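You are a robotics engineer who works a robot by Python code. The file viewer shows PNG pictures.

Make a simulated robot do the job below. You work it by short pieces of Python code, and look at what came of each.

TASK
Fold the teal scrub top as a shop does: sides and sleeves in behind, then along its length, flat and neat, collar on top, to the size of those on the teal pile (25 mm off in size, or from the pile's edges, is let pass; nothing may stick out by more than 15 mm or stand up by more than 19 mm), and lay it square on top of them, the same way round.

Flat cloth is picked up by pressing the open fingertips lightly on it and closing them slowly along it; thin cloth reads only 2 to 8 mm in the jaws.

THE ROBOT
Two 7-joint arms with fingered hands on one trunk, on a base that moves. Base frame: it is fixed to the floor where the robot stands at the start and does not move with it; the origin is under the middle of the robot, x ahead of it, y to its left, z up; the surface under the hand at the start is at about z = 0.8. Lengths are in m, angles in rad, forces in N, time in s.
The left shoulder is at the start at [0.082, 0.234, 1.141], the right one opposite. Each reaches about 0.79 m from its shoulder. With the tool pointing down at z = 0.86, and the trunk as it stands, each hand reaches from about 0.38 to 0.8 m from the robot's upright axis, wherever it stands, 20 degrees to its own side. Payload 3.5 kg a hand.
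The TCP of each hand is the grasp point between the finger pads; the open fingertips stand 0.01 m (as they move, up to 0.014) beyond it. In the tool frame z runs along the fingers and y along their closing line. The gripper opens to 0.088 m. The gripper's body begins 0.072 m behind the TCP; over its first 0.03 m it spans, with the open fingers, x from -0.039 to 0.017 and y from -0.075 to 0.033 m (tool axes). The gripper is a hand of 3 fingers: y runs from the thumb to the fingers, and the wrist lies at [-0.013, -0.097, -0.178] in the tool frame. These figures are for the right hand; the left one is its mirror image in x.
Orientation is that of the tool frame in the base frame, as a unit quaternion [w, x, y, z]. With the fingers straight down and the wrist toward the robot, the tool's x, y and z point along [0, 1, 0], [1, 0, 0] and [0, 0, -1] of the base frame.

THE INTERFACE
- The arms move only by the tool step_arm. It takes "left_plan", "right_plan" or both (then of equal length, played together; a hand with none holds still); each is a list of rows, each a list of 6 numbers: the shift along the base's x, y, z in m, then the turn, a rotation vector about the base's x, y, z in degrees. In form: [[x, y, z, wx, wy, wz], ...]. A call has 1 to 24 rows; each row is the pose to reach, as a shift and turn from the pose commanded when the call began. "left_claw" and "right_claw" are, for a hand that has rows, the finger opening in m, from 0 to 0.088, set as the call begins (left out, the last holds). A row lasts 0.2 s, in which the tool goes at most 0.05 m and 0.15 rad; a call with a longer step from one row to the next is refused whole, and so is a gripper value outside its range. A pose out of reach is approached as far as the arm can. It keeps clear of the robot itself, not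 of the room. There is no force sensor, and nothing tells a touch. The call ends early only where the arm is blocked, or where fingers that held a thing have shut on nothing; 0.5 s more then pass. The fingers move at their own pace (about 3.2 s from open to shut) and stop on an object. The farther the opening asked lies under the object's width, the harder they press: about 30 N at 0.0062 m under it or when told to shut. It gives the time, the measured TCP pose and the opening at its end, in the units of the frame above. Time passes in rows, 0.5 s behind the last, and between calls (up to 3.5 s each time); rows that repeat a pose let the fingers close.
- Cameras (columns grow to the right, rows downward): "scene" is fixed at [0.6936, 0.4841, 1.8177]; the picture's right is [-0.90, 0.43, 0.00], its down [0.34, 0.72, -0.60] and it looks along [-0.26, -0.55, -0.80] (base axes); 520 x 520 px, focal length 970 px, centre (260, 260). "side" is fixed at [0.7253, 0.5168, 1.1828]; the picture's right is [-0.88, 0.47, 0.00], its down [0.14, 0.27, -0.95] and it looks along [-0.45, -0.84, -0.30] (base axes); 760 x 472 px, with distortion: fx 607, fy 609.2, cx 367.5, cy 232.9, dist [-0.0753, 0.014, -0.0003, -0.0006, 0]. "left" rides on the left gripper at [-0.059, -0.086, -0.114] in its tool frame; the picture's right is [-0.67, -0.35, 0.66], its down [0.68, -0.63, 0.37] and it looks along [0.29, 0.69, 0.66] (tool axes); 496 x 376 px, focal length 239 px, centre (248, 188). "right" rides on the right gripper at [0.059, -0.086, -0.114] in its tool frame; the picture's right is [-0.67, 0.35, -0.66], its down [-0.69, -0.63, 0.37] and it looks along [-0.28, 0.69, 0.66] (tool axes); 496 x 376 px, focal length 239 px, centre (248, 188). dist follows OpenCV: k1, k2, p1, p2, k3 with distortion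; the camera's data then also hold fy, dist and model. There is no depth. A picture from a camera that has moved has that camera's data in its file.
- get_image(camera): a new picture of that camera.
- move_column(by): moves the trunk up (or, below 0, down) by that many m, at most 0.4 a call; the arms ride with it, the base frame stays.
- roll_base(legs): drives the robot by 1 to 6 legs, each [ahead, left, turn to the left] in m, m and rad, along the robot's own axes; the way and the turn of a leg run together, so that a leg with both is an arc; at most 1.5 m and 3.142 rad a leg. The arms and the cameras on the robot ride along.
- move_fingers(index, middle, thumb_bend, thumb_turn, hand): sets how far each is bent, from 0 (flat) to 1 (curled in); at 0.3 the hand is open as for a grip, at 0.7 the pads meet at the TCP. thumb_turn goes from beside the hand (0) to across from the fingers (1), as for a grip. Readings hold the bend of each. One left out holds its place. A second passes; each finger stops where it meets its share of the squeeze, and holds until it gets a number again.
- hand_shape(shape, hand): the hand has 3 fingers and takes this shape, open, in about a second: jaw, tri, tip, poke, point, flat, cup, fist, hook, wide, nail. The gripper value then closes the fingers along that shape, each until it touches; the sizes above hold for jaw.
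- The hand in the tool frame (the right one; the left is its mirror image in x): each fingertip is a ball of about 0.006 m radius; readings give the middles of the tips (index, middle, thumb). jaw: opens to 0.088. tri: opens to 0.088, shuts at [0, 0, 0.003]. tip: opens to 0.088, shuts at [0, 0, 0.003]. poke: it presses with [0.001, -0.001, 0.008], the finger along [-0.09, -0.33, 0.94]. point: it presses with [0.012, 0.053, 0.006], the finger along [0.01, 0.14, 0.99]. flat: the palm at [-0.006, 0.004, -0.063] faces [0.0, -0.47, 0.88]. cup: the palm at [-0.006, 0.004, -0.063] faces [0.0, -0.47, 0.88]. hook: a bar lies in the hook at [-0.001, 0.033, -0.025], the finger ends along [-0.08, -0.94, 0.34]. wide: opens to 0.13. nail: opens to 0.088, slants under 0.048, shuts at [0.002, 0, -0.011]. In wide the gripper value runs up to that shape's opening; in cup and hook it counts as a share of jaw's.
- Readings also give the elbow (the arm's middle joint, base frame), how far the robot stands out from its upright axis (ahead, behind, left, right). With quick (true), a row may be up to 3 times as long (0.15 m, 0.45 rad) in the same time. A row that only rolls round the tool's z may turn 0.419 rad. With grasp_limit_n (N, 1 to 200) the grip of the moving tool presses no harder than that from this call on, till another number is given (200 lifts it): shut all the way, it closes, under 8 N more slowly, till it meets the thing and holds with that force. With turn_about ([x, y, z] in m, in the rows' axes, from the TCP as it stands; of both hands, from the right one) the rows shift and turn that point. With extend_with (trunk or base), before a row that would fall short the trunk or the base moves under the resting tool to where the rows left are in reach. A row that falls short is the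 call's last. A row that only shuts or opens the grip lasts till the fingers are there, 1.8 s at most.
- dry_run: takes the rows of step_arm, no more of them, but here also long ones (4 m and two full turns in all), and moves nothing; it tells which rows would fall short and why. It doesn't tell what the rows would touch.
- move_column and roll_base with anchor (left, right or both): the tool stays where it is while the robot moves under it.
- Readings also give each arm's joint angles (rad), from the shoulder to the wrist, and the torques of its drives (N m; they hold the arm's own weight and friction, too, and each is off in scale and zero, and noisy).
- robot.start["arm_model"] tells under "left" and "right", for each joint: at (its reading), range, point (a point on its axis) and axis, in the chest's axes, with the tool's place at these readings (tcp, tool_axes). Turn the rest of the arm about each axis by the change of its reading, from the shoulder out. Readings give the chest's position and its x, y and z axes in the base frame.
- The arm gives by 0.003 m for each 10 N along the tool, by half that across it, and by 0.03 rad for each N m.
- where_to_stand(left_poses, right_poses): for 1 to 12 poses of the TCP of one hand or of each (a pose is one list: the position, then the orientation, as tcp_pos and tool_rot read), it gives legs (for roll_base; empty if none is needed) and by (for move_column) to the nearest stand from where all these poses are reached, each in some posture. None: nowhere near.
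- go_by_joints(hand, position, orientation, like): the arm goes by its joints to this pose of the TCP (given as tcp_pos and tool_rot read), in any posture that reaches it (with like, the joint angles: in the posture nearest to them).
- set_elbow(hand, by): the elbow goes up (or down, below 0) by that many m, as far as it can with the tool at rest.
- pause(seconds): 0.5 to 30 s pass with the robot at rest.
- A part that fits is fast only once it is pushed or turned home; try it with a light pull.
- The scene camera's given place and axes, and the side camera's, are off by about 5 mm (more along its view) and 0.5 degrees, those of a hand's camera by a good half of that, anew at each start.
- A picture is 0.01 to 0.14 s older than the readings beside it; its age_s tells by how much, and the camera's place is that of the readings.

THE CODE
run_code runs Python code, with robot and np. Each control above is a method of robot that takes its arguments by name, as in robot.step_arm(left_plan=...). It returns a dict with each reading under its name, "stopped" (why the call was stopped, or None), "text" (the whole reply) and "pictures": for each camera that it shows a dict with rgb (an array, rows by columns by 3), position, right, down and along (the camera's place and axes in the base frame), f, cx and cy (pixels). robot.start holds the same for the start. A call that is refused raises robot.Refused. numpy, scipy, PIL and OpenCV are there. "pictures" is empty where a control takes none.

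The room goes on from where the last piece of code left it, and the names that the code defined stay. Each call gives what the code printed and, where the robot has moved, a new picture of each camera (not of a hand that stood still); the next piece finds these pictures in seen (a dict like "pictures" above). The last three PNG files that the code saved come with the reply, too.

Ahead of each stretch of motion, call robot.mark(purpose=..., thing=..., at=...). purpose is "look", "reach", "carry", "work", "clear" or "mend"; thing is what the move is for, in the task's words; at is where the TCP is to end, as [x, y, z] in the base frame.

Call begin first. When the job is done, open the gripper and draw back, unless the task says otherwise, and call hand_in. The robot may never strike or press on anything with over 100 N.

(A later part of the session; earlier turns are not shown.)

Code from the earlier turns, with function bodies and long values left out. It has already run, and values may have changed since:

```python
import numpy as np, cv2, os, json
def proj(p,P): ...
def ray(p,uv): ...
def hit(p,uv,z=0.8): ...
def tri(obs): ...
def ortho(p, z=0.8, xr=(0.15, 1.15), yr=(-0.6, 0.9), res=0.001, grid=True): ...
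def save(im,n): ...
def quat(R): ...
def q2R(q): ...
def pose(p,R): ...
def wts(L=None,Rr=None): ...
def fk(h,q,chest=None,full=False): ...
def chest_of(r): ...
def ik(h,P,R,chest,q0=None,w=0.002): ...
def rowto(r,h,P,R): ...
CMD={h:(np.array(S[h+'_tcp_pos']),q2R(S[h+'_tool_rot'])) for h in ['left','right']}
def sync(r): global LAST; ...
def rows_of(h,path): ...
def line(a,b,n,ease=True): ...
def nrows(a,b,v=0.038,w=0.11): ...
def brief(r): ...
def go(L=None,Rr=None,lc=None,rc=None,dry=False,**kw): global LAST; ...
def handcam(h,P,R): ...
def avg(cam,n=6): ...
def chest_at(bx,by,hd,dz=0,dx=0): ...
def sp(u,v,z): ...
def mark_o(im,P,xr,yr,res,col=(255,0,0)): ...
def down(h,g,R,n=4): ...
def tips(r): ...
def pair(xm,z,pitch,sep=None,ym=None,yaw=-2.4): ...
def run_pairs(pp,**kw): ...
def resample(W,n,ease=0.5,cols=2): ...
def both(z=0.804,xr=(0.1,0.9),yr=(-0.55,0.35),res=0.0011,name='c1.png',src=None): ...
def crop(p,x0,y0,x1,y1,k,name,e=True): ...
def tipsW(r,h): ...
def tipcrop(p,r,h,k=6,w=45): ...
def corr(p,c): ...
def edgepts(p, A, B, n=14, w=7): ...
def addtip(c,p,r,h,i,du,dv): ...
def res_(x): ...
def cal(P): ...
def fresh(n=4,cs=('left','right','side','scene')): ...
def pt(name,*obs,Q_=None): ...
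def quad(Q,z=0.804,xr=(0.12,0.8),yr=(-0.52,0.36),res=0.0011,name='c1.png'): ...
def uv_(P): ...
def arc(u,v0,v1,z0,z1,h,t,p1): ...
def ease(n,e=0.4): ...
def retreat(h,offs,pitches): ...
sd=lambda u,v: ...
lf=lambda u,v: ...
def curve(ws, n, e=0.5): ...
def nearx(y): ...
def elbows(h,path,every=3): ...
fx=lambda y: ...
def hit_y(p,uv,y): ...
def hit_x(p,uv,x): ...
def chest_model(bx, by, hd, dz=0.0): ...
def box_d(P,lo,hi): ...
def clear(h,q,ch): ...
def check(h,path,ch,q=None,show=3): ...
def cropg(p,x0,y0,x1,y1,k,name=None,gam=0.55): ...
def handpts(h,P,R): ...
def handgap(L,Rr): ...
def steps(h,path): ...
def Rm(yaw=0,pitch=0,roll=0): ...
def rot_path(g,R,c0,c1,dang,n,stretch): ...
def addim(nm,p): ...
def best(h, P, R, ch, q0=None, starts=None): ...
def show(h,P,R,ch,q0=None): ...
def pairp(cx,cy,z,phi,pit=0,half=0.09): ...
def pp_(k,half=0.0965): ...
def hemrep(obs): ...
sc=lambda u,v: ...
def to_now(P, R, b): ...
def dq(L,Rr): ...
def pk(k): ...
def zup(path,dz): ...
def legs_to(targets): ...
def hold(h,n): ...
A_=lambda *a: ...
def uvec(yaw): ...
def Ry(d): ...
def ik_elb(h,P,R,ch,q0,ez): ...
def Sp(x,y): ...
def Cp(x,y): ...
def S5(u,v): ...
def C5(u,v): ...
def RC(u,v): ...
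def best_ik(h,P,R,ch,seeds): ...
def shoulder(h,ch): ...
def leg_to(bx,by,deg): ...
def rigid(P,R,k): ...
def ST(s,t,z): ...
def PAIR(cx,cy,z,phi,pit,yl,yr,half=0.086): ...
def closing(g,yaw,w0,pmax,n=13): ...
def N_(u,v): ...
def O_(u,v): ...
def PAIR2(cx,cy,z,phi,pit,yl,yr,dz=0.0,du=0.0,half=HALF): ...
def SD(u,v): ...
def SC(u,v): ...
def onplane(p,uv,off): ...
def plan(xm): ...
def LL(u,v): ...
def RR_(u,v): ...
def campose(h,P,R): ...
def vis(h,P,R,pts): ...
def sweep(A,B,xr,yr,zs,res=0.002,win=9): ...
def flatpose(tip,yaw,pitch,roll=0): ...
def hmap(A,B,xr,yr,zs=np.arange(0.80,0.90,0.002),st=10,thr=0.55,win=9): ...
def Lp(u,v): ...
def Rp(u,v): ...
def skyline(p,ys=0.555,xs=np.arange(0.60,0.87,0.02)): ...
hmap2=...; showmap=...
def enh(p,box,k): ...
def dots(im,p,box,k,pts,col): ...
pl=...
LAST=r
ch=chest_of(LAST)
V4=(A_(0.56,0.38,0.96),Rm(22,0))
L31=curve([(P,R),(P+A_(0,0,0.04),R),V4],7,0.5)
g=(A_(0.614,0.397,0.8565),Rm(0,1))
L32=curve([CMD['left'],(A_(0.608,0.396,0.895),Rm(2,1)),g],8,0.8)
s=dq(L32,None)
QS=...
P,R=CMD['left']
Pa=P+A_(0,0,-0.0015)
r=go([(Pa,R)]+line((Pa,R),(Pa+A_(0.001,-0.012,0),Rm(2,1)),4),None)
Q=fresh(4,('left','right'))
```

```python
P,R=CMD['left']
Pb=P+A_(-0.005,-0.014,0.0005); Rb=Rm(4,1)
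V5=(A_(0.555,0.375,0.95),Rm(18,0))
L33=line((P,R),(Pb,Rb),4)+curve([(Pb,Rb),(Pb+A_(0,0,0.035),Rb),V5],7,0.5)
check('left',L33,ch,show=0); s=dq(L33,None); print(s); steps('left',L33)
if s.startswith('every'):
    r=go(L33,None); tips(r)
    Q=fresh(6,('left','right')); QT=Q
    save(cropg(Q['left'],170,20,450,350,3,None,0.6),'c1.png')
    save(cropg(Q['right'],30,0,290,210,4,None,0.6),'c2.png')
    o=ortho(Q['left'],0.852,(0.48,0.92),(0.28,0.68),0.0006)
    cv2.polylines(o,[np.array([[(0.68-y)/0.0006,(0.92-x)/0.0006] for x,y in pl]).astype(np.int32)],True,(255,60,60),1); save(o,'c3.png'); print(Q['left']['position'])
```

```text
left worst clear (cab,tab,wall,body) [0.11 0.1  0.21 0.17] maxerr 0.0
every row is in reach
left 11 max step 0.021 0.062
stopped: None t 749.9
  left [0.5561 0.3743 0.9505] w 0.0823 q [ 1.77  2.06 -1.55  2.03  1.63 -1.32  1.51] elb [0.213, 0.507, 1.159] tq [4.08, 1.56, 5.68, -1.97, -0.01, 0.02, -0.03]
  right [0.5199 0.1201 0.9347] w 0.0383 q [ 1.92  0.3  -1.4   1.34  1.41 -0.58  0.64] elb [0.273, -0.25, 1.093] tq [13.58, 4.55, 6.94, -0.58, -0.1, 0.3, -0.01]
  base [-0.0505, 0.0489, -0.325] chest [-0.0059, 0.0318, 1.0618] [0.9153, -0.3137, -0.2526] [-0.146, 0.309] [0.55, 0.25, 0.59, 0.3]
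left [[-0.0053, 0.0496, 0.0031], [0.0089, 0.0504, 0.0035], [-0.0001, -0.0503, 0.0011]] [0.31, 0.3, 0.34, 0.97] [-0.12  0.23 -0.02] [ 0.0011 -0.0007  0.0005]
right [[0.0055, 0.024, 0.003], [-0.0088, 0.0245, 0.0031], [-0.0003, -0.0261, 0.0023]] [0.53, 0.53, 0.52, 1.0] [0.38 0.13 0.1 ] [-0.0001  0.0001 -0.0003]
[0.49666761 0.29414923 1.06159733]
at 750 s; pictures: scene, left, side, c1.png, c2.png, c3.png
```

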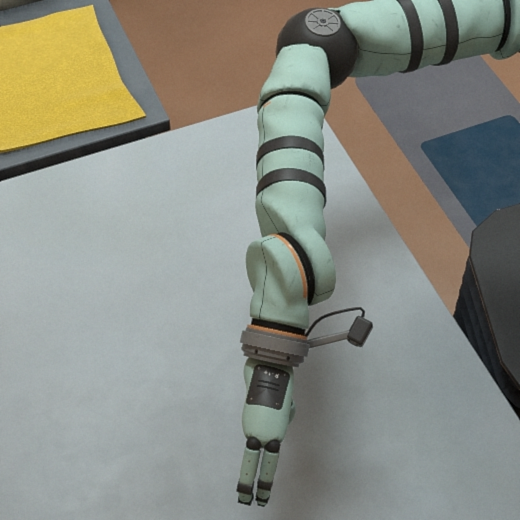

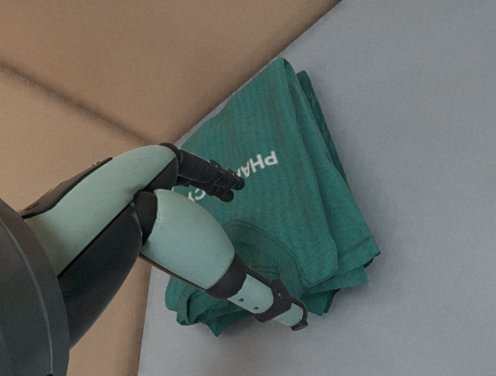

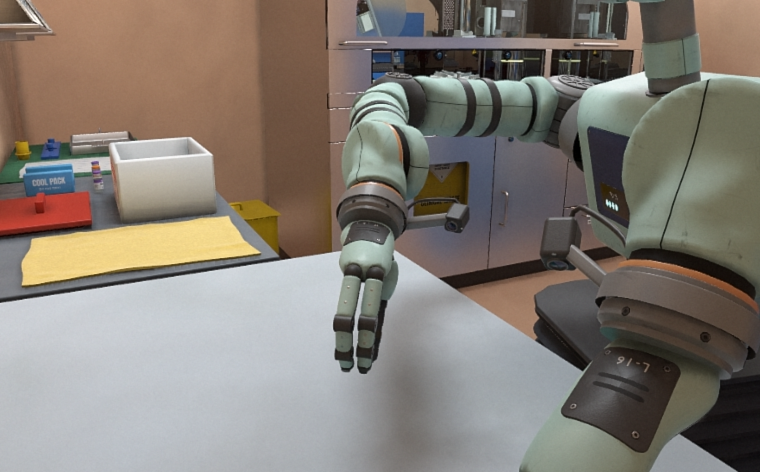

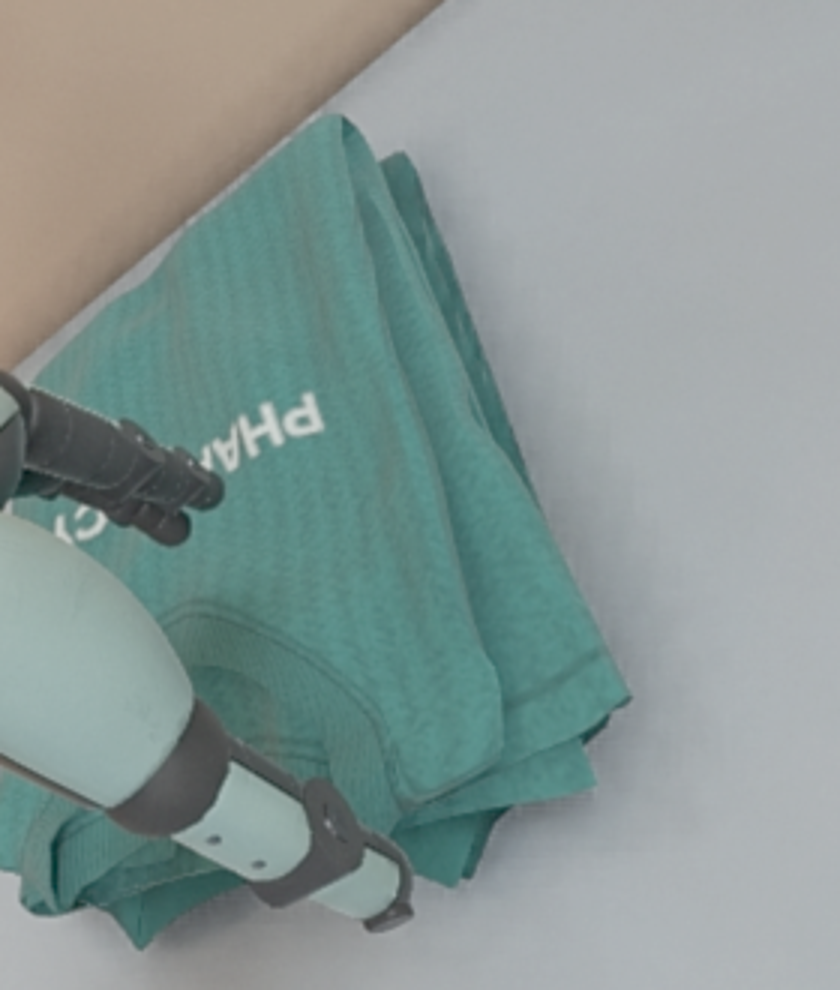

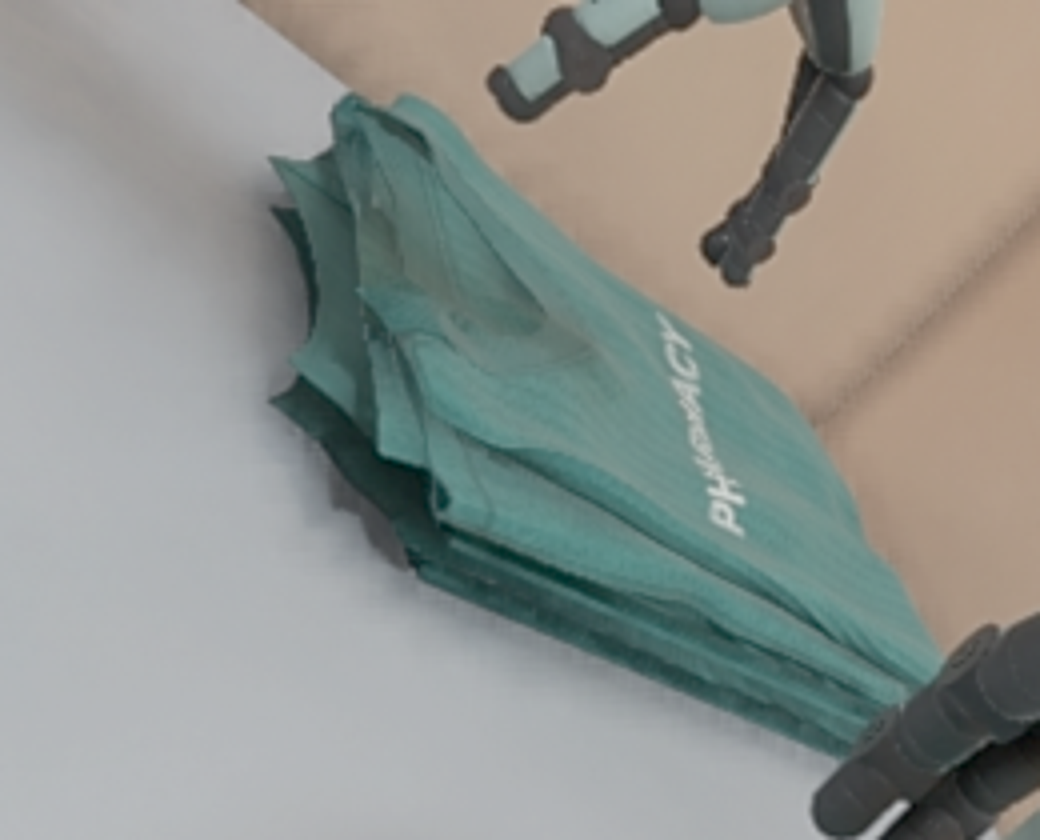

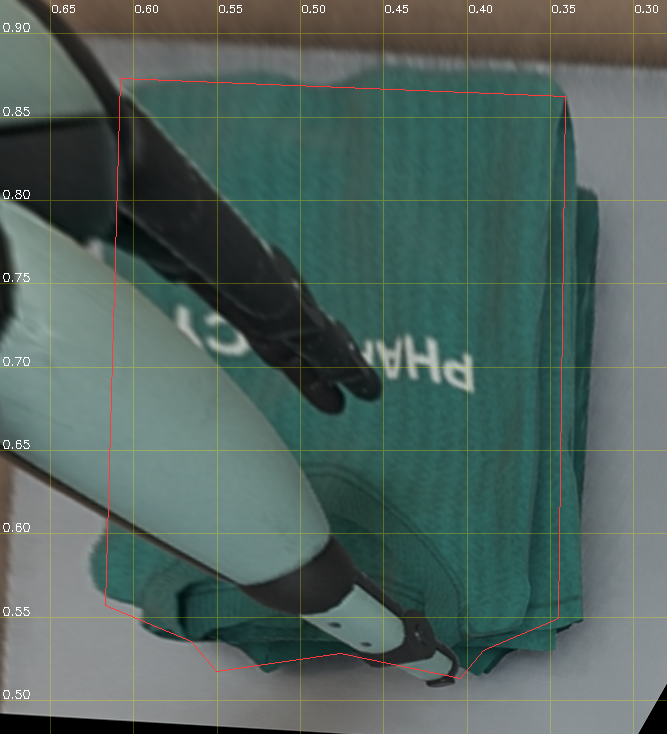

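```python
Rg=Rm(-10,0); x0=0.581
g=(A_(x0,0.308,0.8428),Rg)
L34=curve([CMD['left'],(A_(0.576,0.318,0.895),Rm(-5,0)),g],9,0.7)
L35=[(A_(x0,y,z),Rg) for y,z in ((0.313,0.8428),(0.319,0.8428),(0.324,0.843),(0.329,0.845),(0.334,0.8478),(0.339,0.8498),(0.344,0.8505))]
check('left',L34+L35,ch,show=0); s=dq(L34+L35,None); print(s); steps('left',L34+L35)
T1=np.array([[-0.0055,0.026,0.0023],[0.0094,0.0254,0.003],[0,-0.0262,0.002]]); print(np.round(L35[-1][0]+T1@Rg.T,4))
if s.startswith('every'):
    robot.mark(purpose="work",thing="right edge of the teal scrub top",at=L35[-1][0].tolist())
    r=go(L34+L35,None,lc=0.04); tips(r)
    Q=fresh(4,('left','right'))
    save(cropg(Q['left'],170,130,370,376,4,None,0.6),'c1.png')
    save(cropg(Q['right'],90,40,250,190,6,None,0.6),'c2.png')
```

```text
left worst clear (cab,tab,wall,body) [0.11 0.09 0.21 0.17] maxerr 0.0
every row is in reach
left 16 max step 0.02 0.087
[[0.6056 0.3341 0.8482]
 [0.6076 0.3488 0.8475]
 [0.5552 0.3485 0.8485]]
stopped: None t 753.4
  left [0.5821 0.3436 0.8508] w 0.0396 q [ 1.55  1.92 -1.66  1.91  1.46 -0.68  0.92] elb [0.251, 0.496, 1.147] tq [5.14, 3.52, 5.03, -1.72, 0.09, -0.01, -0.01]
  right [0.5198 0.1202 0.9348] w 0.0383 q [ 1.92  0.3  -1.4   1.35  1.41 -0.58  0.64] elb [0.273, -0.25, 1.094] tq [13.21, 5.38, 6.99, -0.61, -0.08, 0.32, -0.05]
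  base [-0.0505, 0.0489, -0.325] chest [-0.0059, 0.0317, 1.0618] [0.9153, -0.3136, -0.2526] [-0.146, 0.309] [0.56, 0.25, 0.59, 0.3]
left [[-0.0051, 0.026, 0.0034], [0.0091, 0.0256, 0.0032], [0.0, -0.0264, 0.003]] [0.52, 0.52, 0.52, 1.0] [-0.18 -0.15  0.1 ] [ 0.0011 -0.0004  0.0003]
right [[0.0055, 0.024, 0.003], [-0.0088, 0.0245, 0.0031], [-0.0003, -0.0261, 0.0023]] [0.53, 0.53, 0.52, 1.0] [0.38 0.13 0.1 ] [-0.0002  0.0002 -0.0002]
at 753 s; pictures: scene, left, side, c1.png, c2.png
```

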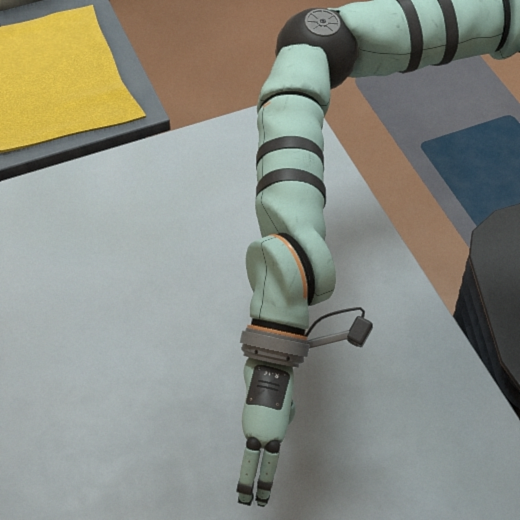

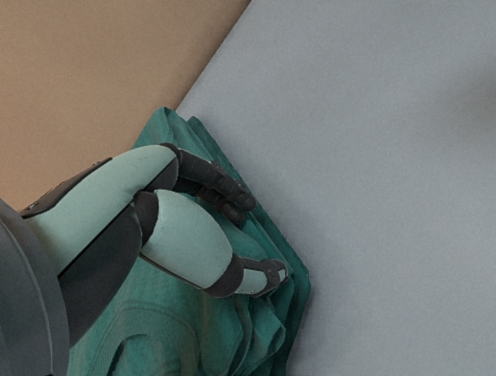

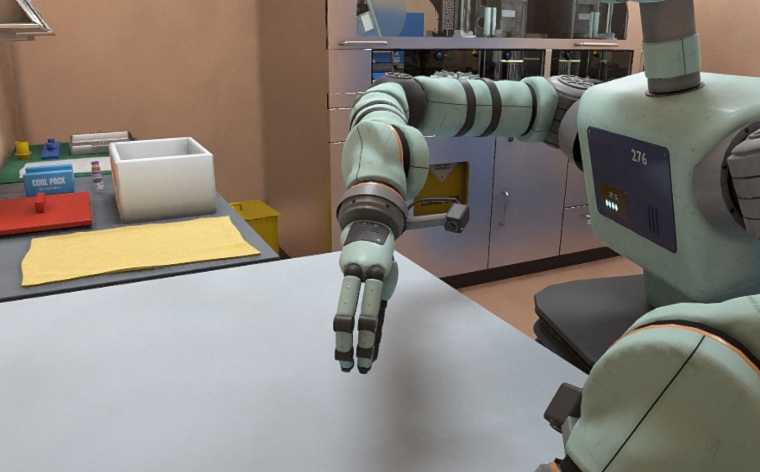

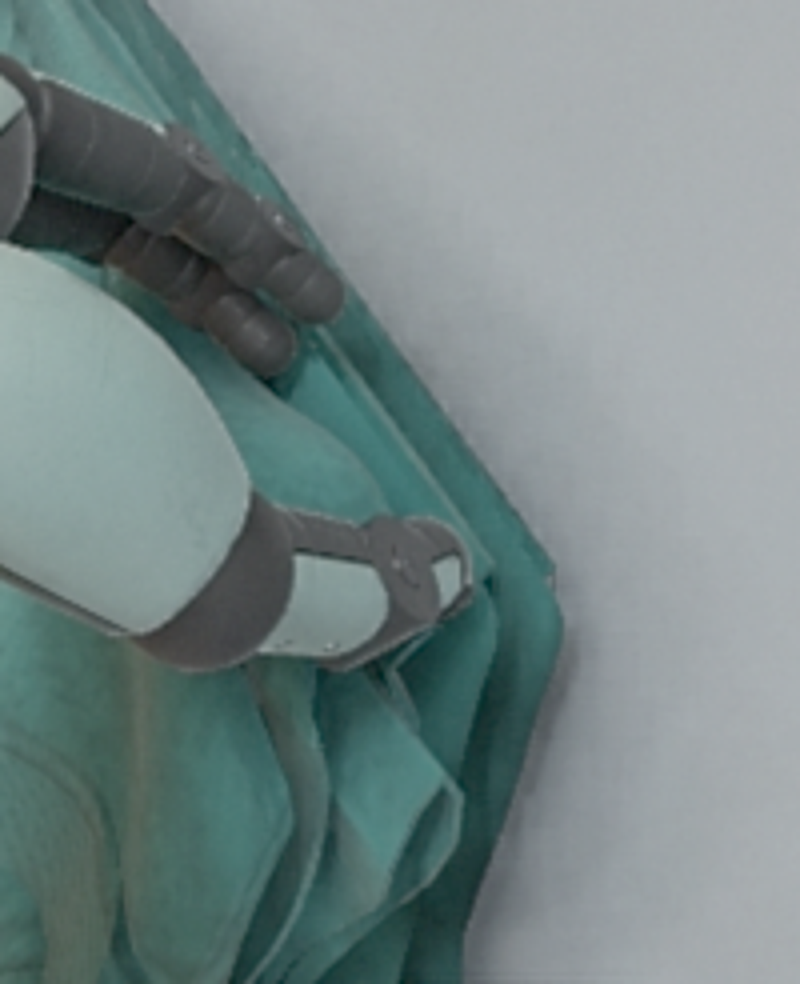

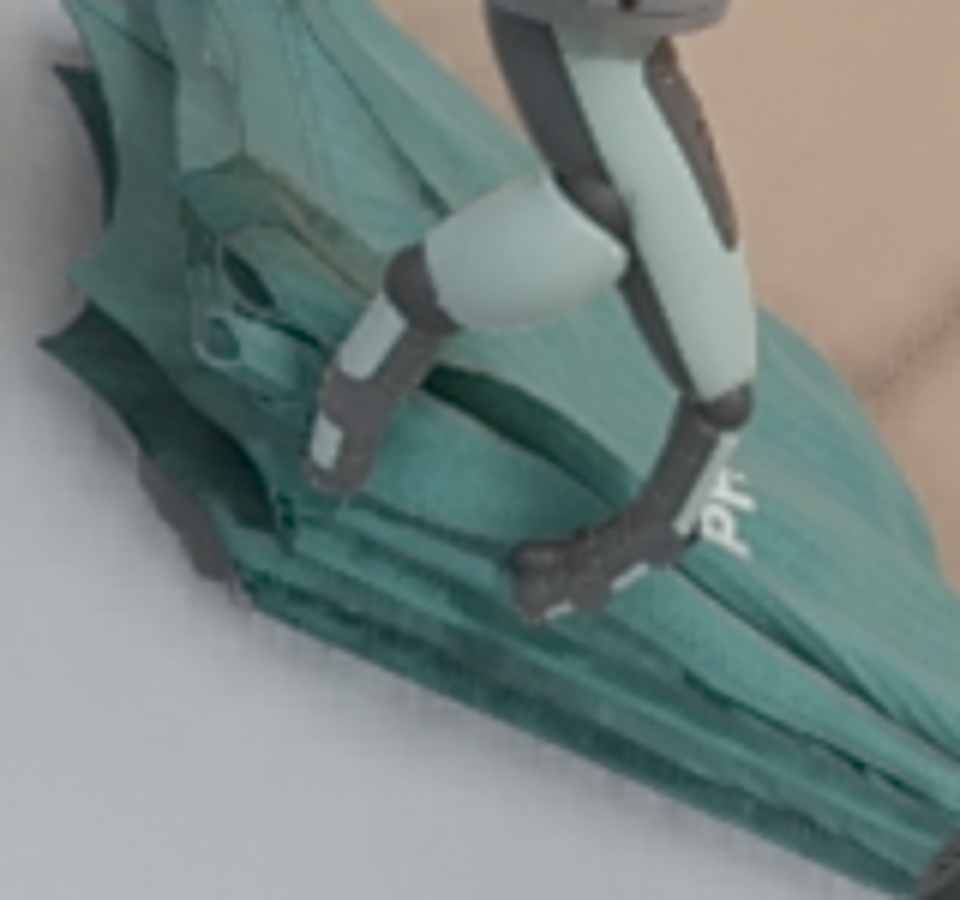

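```python
P,R=CMD['left']
V6=(A_(0.55,0.385,0.965),Rm(24,0))
L36=curve([(P,R),(P+A_(0,-0.018,0.004),R),(P+A_(-0.004,-0.015,0.045),Rm(-4,0)),V6],9,0.5)
check('left',L36,ch,show=0); s=dq(L36,None); print(s); steps('left',L36)
if s.startswith('every'):
    robot.mark(purpose="clear",thing="right edge of the teal scrub top",at=V6[0].tolist())
    r=go(L36,None); tips(r)
    Q=fresh(6,('left','right')); QU=Q
    save(cropg(Q['left'],170,20,450,350,3,None,0.6),'c1.png')
    save(cropg(Q['right'],30,0,290,210,4,None,0.6),'c2.png')
    o=ortho(Q['left'],0.852,(0.48,0.92),(0.28,0.68),0.0006)
    cv2.polylines(o,[np.array([[(0.68-y)/0.0006,(0.92-x)/0.0006] for x,y in pl]).astype(np.int32)],True,(255,60,60),1); save(o,'c3.png'); print(Q['left']['position'])
```

```text
left worst clear (cab,tab,wall,body) [0.11 0.1  0.21 0.17] maxerr 0.0
every row is in reach
left 9 max step 0.027 0.095
stopped: None t 755.6
  left [0.5502 0.3849 0.9654] w 0.0398 q [ 1.67  2.08 -1.42  2.03  1.68 -1.42  1.61] elb [0.208, 0.507, 1.164] tq [3.5, 2.25, 5.35, -1.77, -0.14, -0.05, 0.05]
  right [0.5197 0.1203 0.9349] w 0.0383 q [ 1.92  0.3  -1.4   1.35  1.41 -0.58  0.64] elb [0.273, -0.25, 1.093] tq [13.29, 5.06, 6.83, -0.55, -0.07, 0.27, -0.05]
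  base [-0.0505, 0.0489, -0.325] chest [-0.0061, 0.0319, 1.0618] [0.9154, -0.3137, -0.2523] [-0.145, 0.309] [0.55, 0.25, 0.59, 0.3]
left [[-0.0051, 0.026, 0.0034], [0.0091, 0.0256, 0.0032], [0.0, -0.0264, 0.003]] [0.52, 0.52, 0.52, 1.0] [-0.25  0.03 -0.08] [ 0.0002 -0.0001  0.0004]
right [[0.0055, 0.024, 0.003], [-0.0088, 0.0245, 0.0031], [-0.0003, -0.0261, 0.0023]] [0.53, 0.53, 0.52, 1.0] [0.38 0.13 0.1 ] [-0.0003  0.0003 -0.0001]
[0.49869741 0.29914115 1.07640332]
at 756 s; pictures: scene, left, side, c1.png, c2.png, c3.png
```

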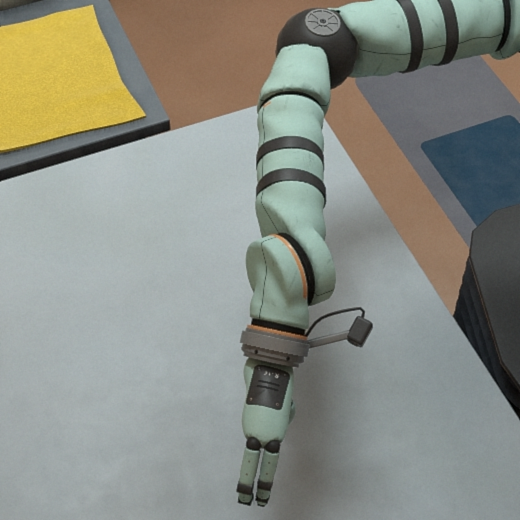

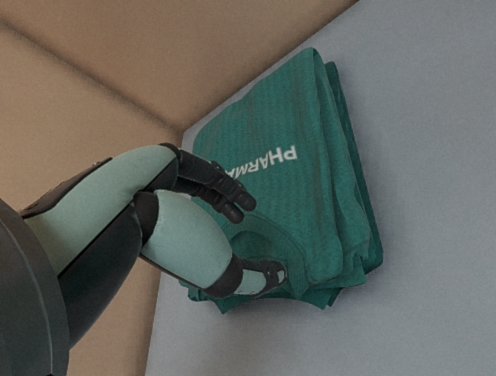

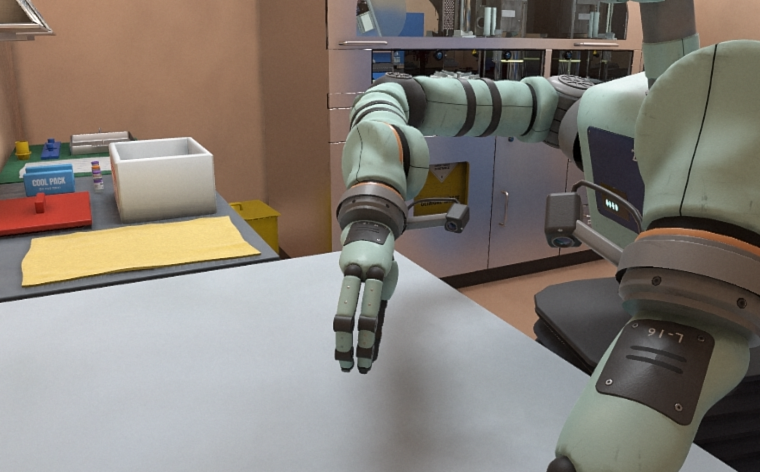

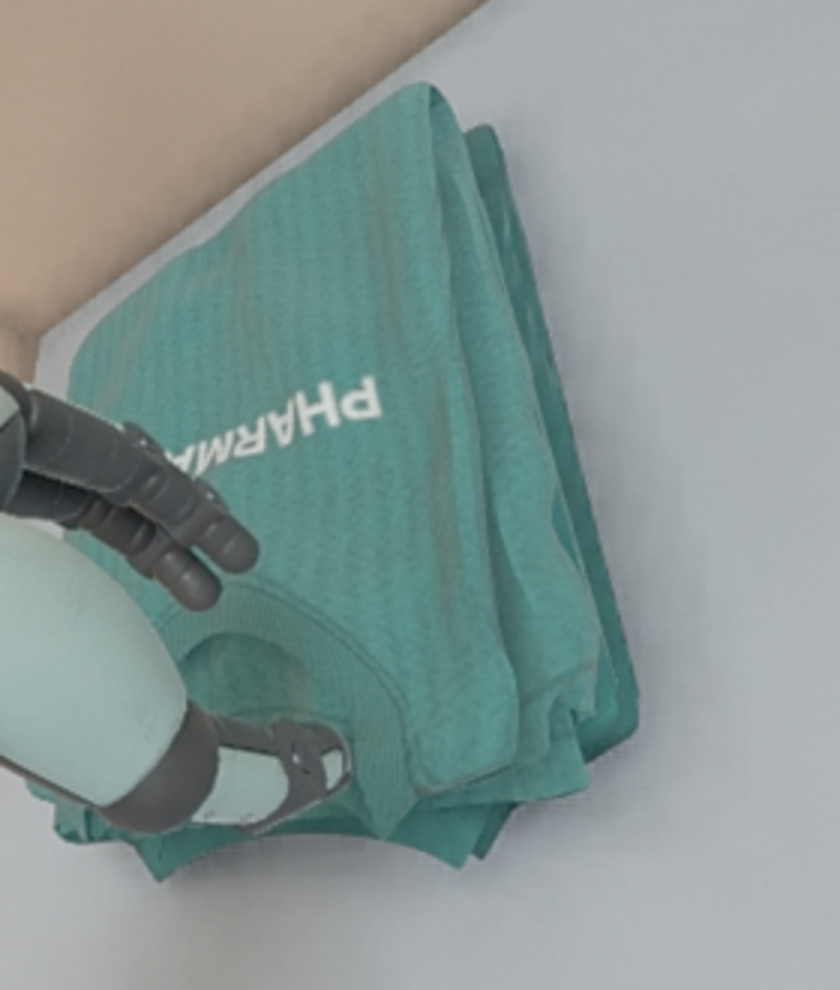

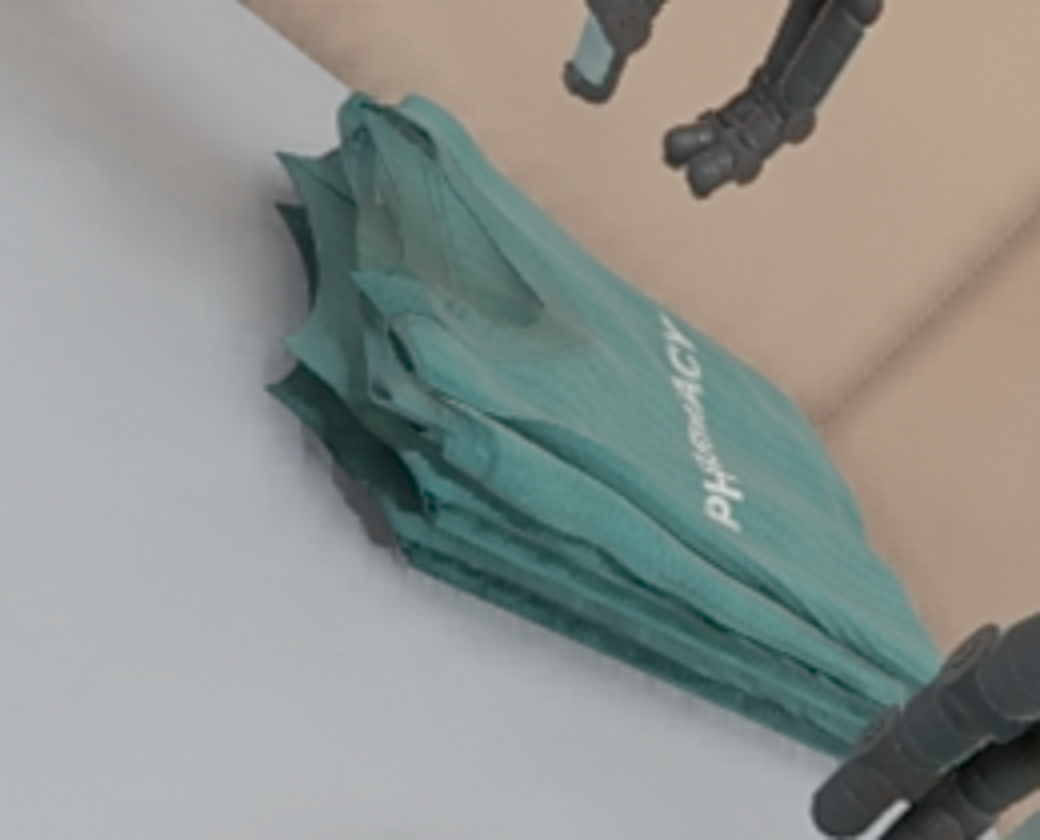

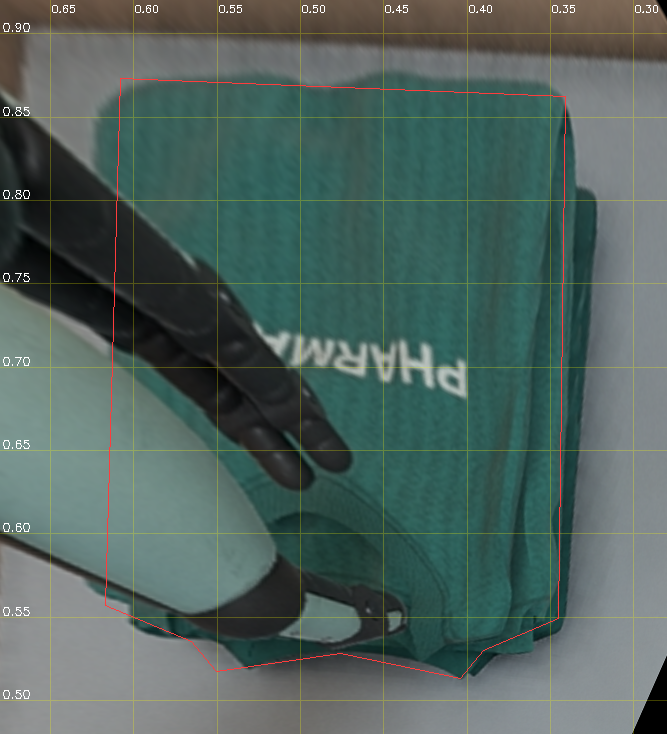

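```python
W1=(A_(0.54,0.44,1.0),Rm(22,0)); W2=(A_(0.525,0.505,1.035),Rm(16,0))
LA=curve([CMD['left'],W1],4,0.4); q=check('left',LA,ch,show=0); LB=curve([W1,W2],4,0.4); q=check('left',LB,ch,q,show=3)
s=dq(LA+LB,None); print(s)
if s.startswith('every'):
    robot.mark(purpose="clear",thing="teal scrub top",at=W2[0].tolist())
    r=go(LA,None); QV=fresh(8,('left',))
    r=go(LB,None); Q=fresh(8,('left','right')); QW=Q
    xr,yr=(0.51,0.88),(0.32,0.63)
    Za,Ca=hmap2(QV['left'],Q['left'],xr,yr,sig=7,hp=4); Zb,Cb=hmap2(QU['left'],QV['left'],xr,yr,sig=7,hp=4)
    yy=yr[1]-0.001*np.arange(Za.shape[1])[None,:]+0*Za
    use_b=(yy<0.43)
    Z=np.where(use_b,Zb,Za); C=np.where(use_b,Cb,Ca); showmap(Z,C,xr,yr,st=15,k=2)
    save(np.hstack([ortho(QV['left'],0.857,(0.48,0.92),(0.28,0.68),0.0007),ortho(Q['left'],0.857,(0.48,0.92),(0.28,0.68),0.0007)]),'c3.png'); save(cropg(Q['left'],170,0,496,346,3,None,0.6),'c1.png')
```

```text
left worst clear (cab,tab,wall,body) [0.11 0.19 0.2  0.17] maxerr 0.0
   left [0.54 0.45 1.01] err 0.0 0.0 elb [0.17 0.52 1.16] clr [0.1  0.19 0.2  0.17] q [ 1.7  2.2 -1.4  1.9  1.8 -1.4  1.2]
   left [0.52 0.5  1.03] err 0.0 0.0 elb [0.15 0.52 1.16] clr [0.1  0.19 0.2  0.16] q [ 1.8  2.3 -1.4  1.7  2.  -1.4  0.9]
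left worst clear (cab,tab,wall,body) [0.1  0.19 0.2  0.16] maxerr 0.0
every row is in reach
stopped: None t 756.7
  left [0.5409 0.4398 1.0005] w 0.0398 q [ 1.77  2.19 -1.45  1.92  1.8  -1.4   1.33] elb [0.174, 0.515, 1.162] tq [2.59, 1.21, 5.7, -1.75, -0.09, 0.07, 0.0]
  right [0.5197 0.1201 0.9347] w 0.0383 q [ 1.92  0.3  -1.4   1.34  1.41 -0.58  0.64] elb [0.273, -0.25, 1.094] tq [13.43, 5.26, 7.0, -0.74, -0.04, 0.3, -0.03]
  base [-0.0505, 0.0489, -0.325] chest [-0.0064, 0.0321, 1.0622] [0.9155, -0.3138, -0.2517] [-0.145, 0.309] [0.55, 0.25, 0.62, 0.3]
stopped: None t 757.9
  left [0.5254 0.505  1.0355] w 0.0398 q [ 1.81  2.29 -1.44  1.75  1.97 -1.38  0.91] elb [0.144, 0.52, 1.159] tq [1.14, 0.54, 6.01, -1.48, 0.0, 0.09, 0.03]
  right [0.5197 0.1202 0.9347] w 0.0383 q [ 1.92  0.3  -1.4   1.34  1.41 -0.58  0.64] elb [0.273, -0.25, 1.093] tq [13.27, 5.3, 6.77, -0.66, -0.03, 0.3, -0.05]
  base [-0.0505, 0.0489, -0.325] chest [-0.0065, 0.0324, 1.0622] [0.9155, -0.3139, -0.2515] [-0.145, 0.309] [0.55, 0.25, 0.67, 0.3]
y     63  62  60  58  57  56  54  52  51  50  48  46  45  44  42  40  39  38  36  34  33
0.88  63  51  53  52  49  50  51  51  50  47  47  49  53  55  53  54  48  48  48  51  51
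0.86  70  56  56  55  56  56  56  56  56  49  48  50  55  58  57  56  56  56  55  55  55
0.85  35  60  58  58  60  60  60  61  61  64  50  55  59  61  62  61  61  61  61  61  58
0.83  61  63  61  60  61  62  63  64  64  75  52  54  60  60  65  65  65  66  66  58  46
0.82  61  63  63  61  60  61  64  66  65  62  55  55  60  60  63  63  63  66  64  48  49
0.81  56  61  60  61  60  62  65  66  64  62  57  57  61  58  62  59  61  64  65  44   .
0.79   .  56  57  61  61  62  64  65  61  58  56  58  61  59  61  57  59  63  63  45   .
0.78  89  54  56  62  63  64  64  62  59  57  56  57  62  61  62  57  57  64  61  52   .
0.76   .  92   .  62  66  65  63  62  59  55  53  56  61  62  64  58  58  63  59  52   .
0.74   .   .   .  64  65  64  63  61  57  52  52  55  60  62  65  59  59  63  60  50   .
0.73   .   .   .   .  62  63  61  59  55  52  52  52  56  61  66  59  58  63  59  39  92
0.71  92  92   .  56  62  62  61  58  54  52  52  52  54  58  64  61  57  63  61  40   .
0.70   .   .   .   .  60  61  61  56  54  53  53  53  54  57  63  58  57  62  61  40   .
0.69   .   .   .   .   .  64  62  57  56  56  56  54  54  56  60  58  57  60  60   .   .
0.67  51   .   .   .   .   .  91  60  61  61  60  57  54  54  59  57  57  62  58  35   .
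0.66  51  53  56   .   .   .  60  61  62  60  60  59  55  53  55  55  57  64  58  36   .
0.64  53  54  57   .  62   .  58  60  59  59  61  63  60  54  56  56  57  66  59  39   .
0.62  41   .   .  57  56  58  59  57  56  57  65  65  65  59  58  57  58  61  60   .   .
0.61  76   .   .  58  58  58  57  44  46  52  59  61  64  63  62  59  60  61  61   .   .
0.59   .   .   .  61  58  57  53  48  47  48  50  58  59  61  64  60  61  61  61   .   .
0.58   .   .   .   .   .  54  54  47  45  44  44  47  56  58  62  60  60  62  61   .   .
0.56   .   .   .   .   .   .   .   .  43  43  44  46  54  54  59  60  60  61  61   .   .
0.55  55  64   .   .   .   .   .   .  37  44  44  47  53  56  60  61  60  57  52   .   .
0.53  58  66  79  90  60  63   .  35  41  43  44  44  51  54  58  58  58  54   .   .   .
0.52  59  66  79  91  61  65  35  38  72  44  45  52  57  53  35   .   .  39  52   .   .
at 758 s; pictures: scene, left, side, c2.png, c3.png, c1.png
```

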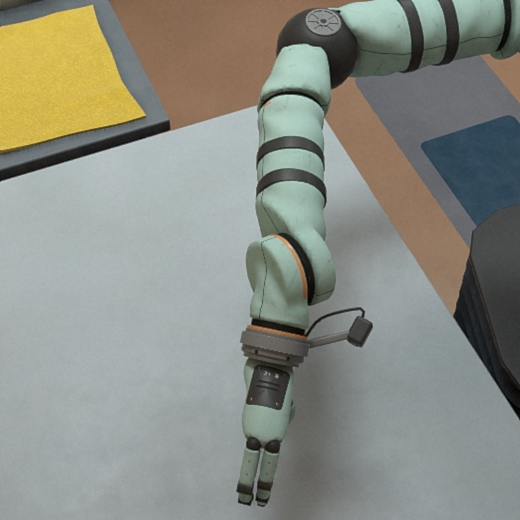

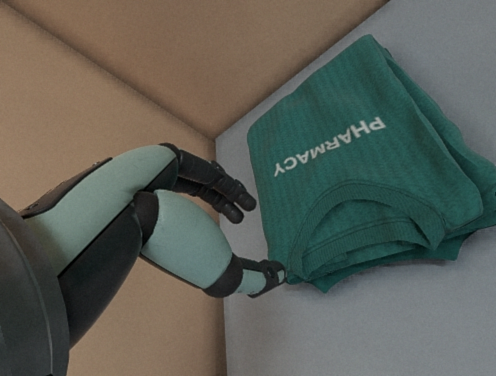

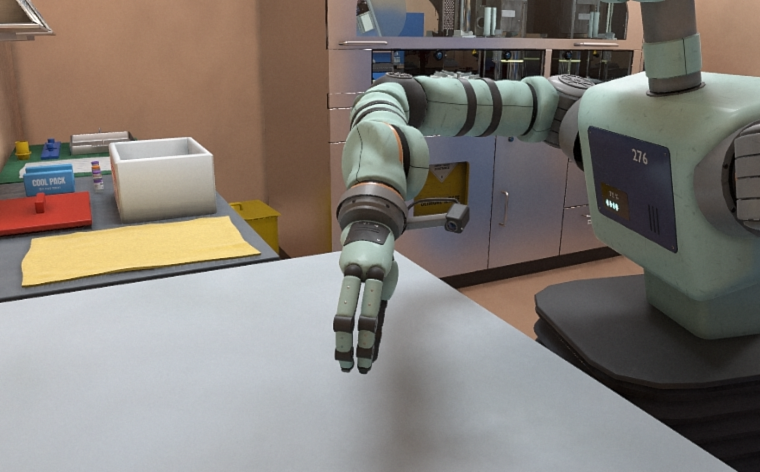

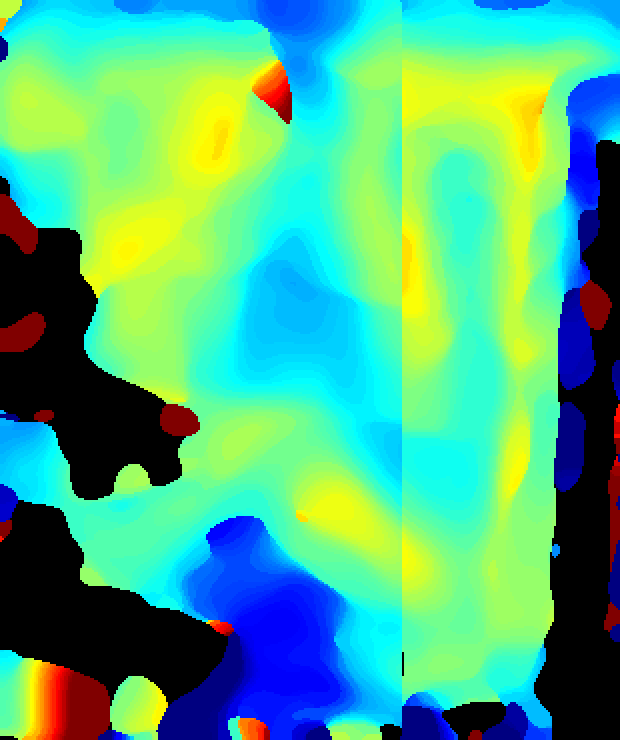

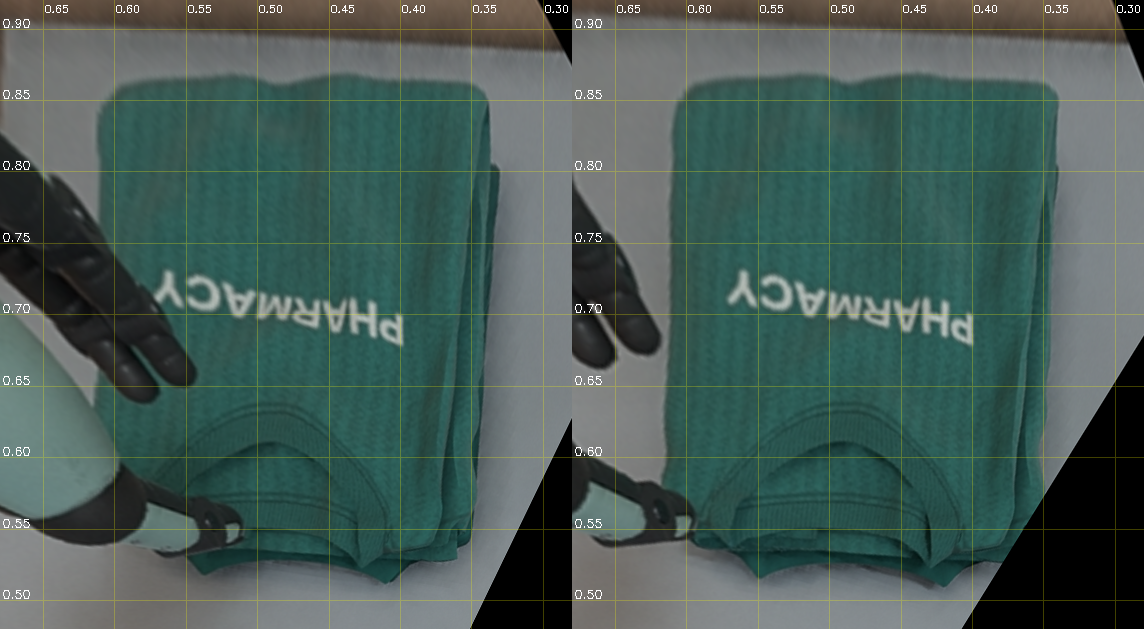

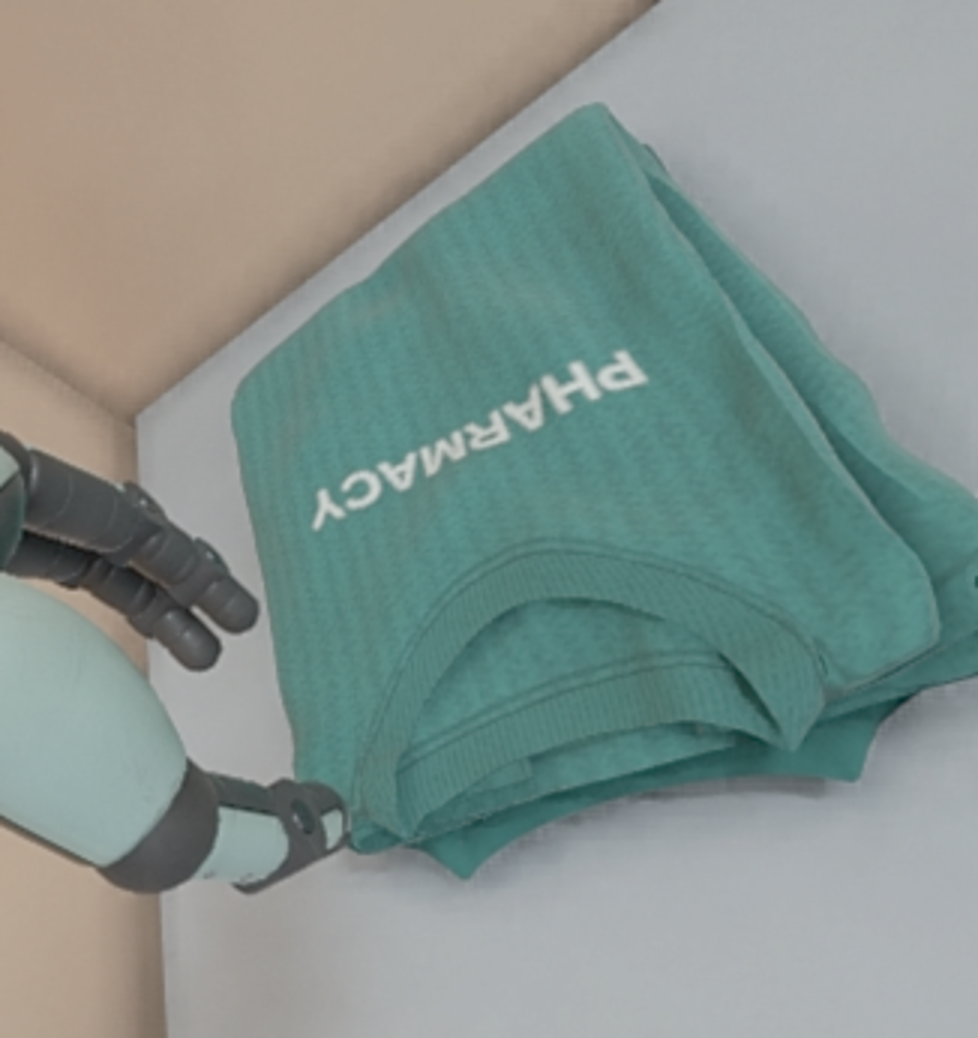

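```python
EL=(A_(0.47,0.39,1.06),Rm(10,5)); ER=(A_(0.46,0.0,0.98),Rm(20,12))
LZ=curve([CMD['left'],EL],8,0.5); RZ=curve([CMD['right'],ER],8,0.5)
ch=chest_of(LAST); check('left',LZ,ch,show=4); check('right',RZ,ch,show=0); s=dq(LZ,RZ); print(s); steps('left',LZ); steps('right',RZ); handgap(LZ,RZ)
if s.startswith('every'):
    robot.mark(purpose="clear",thing="teal scrub top",at=EL[0].tolist())
    r=go(LZ,RZ,lc=0.088,rc=0.088); tips(r)
    Q=fresh(6,('left','right'))
    save(cropg(Q['left'],0,0,496,376,2,None,0.65),'c1.png')
```

```text
left [0.52 0.5  1.04] err 0.0 0.0 elb [0.14 0.52 1.16] clr [0.1  0.19 0.2  0.16] q [ 1.8  2.3 -1.4  1.8  2.  -1.4  1. ]
   left [0.49 0.43 1.05] err 0.0 0.0 elb [0.12 0.52 1.16] clr [0.09 0.19 0.2  0.16] q [ 1.8  2.4 -1.3  2.1  1.9 -1.4  1.1]
   left [0.47 0.39 1.06] err 0.0 0.0 elb [0.12 0.52 1.16] clr [0.09 0.19 0.2  0.16] q [ 1.8  2.4 -1.2  2.2  2.  -1.5  1.3]
left worst clear (cab,tab,wall,body) [0.09 0.19 0.2  0.16] maxerr 0.0
right worst clear (cab,tab,wall,body) [0.48 0.16 0.7  0.05] maxerr 0.0
every row is in reach
left 8 max step 0.02 0.021
right 8 max step 0.022 0.084
hand gap [0.29  0.288 0.286 0.284 0.283 0.28  0.271 0.264]
stopped: None t 760.0
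  left [0.4707 0.3895 1.0605] w 0.088 q [ 1.83  2.39 -1.24  2.2   1.97 -1.49  1.25] elb [0.113, 0.52, 1.16] tq [0.64, 0.23, 4.78, -2.82, 0.01, 0.08, -0.01]
  right [ 4.599e-01 -2.000e-04  9.794e-01] w 0.0862 q [ 2.08  0.64 -1.44  1.87  1.36 -1.19  1.6 ] elb [0.236, -0.326, 1.171] tq [12.34, 4.17, 6.93, -1.83, -0.27, -0.01, -0.08]
  base [-0.0505, 0.0489, -0.325] chest [-0.0069, 0.0315, 1.0622] [0.9157, -0.3136, -0.2513] [-0.145, 0.309] [0.56, 0.25, 0.58, 0.32]
left [[-0.0044, 0.05, 0.0018], [0.0093, 0.0499, 0.0041], [0.0006, -0.0505, 0.001]] [0.3, 0.3, 0.3, 0.97] [0.03 0.12 0.16] [ 0.0007 -0.0005  0.0005]
right [[0.0057, 0.0489, 0.0032], [-0.0086, 0.0503, 0.0034], [0.0005, -0.0498, 0.0004]] [0.31, 0.3, 0.33, 0.98] [ 0.25 -0.33  0.01] [-0.0001 -0.0002 -0.0006]
at 760 s; pictures: scene, right, left, side, c1.png
```

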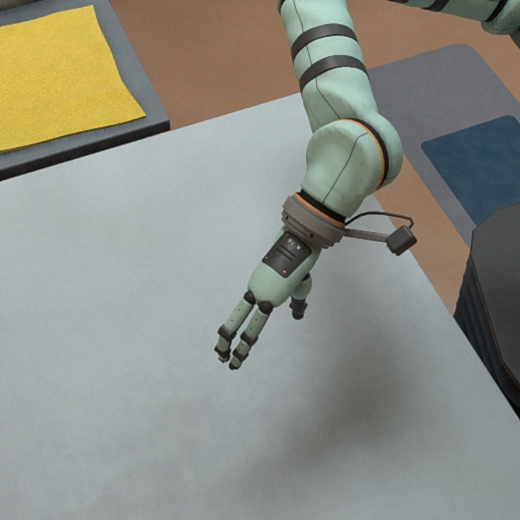

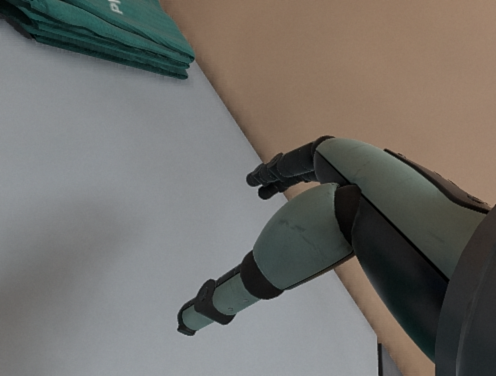

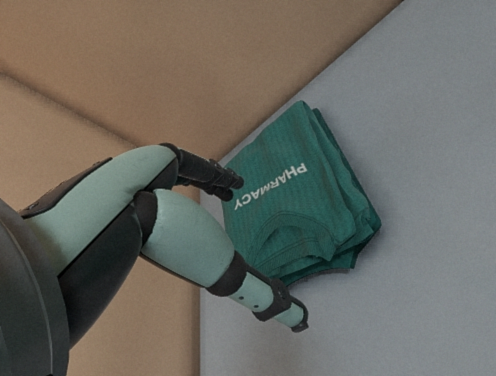

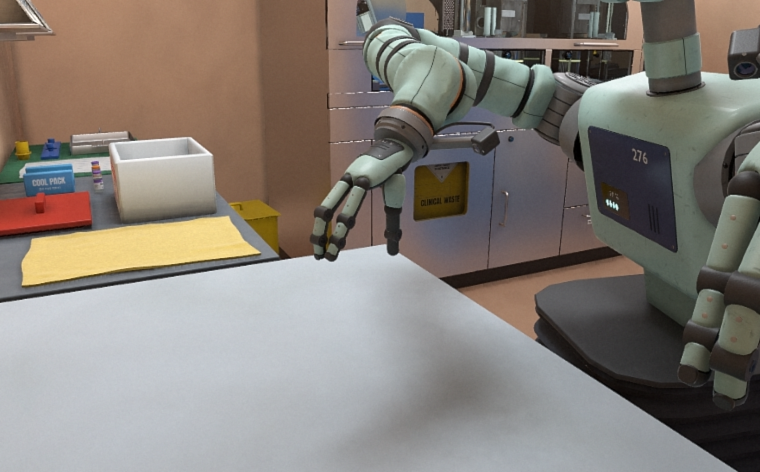

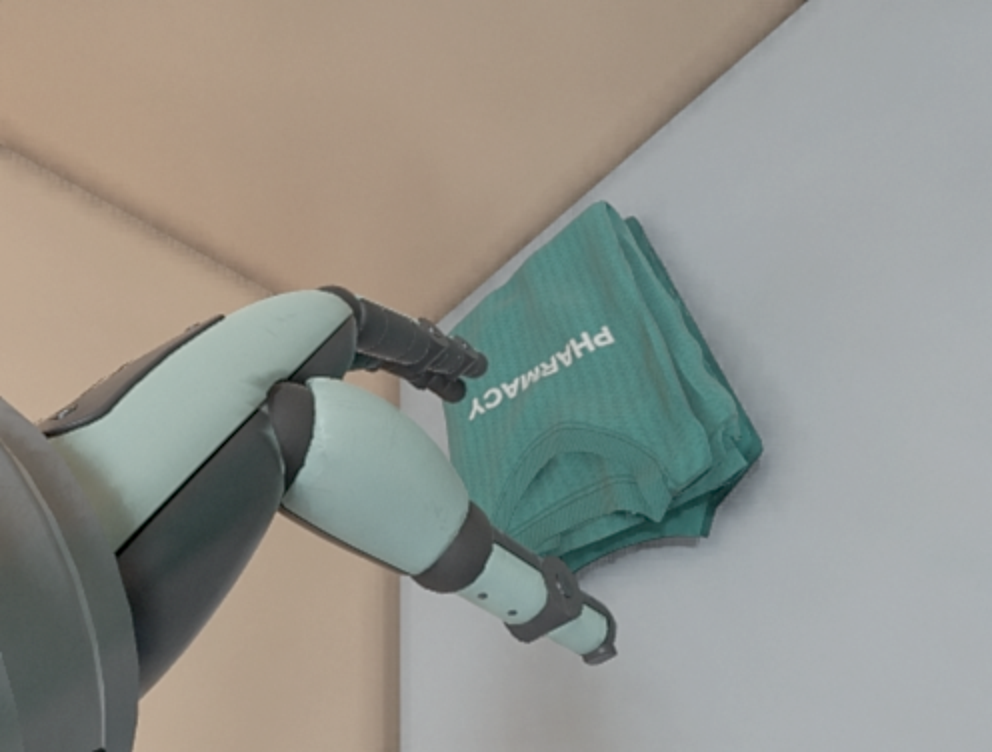

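Request:
hand_in()

```text
Handed in.
```

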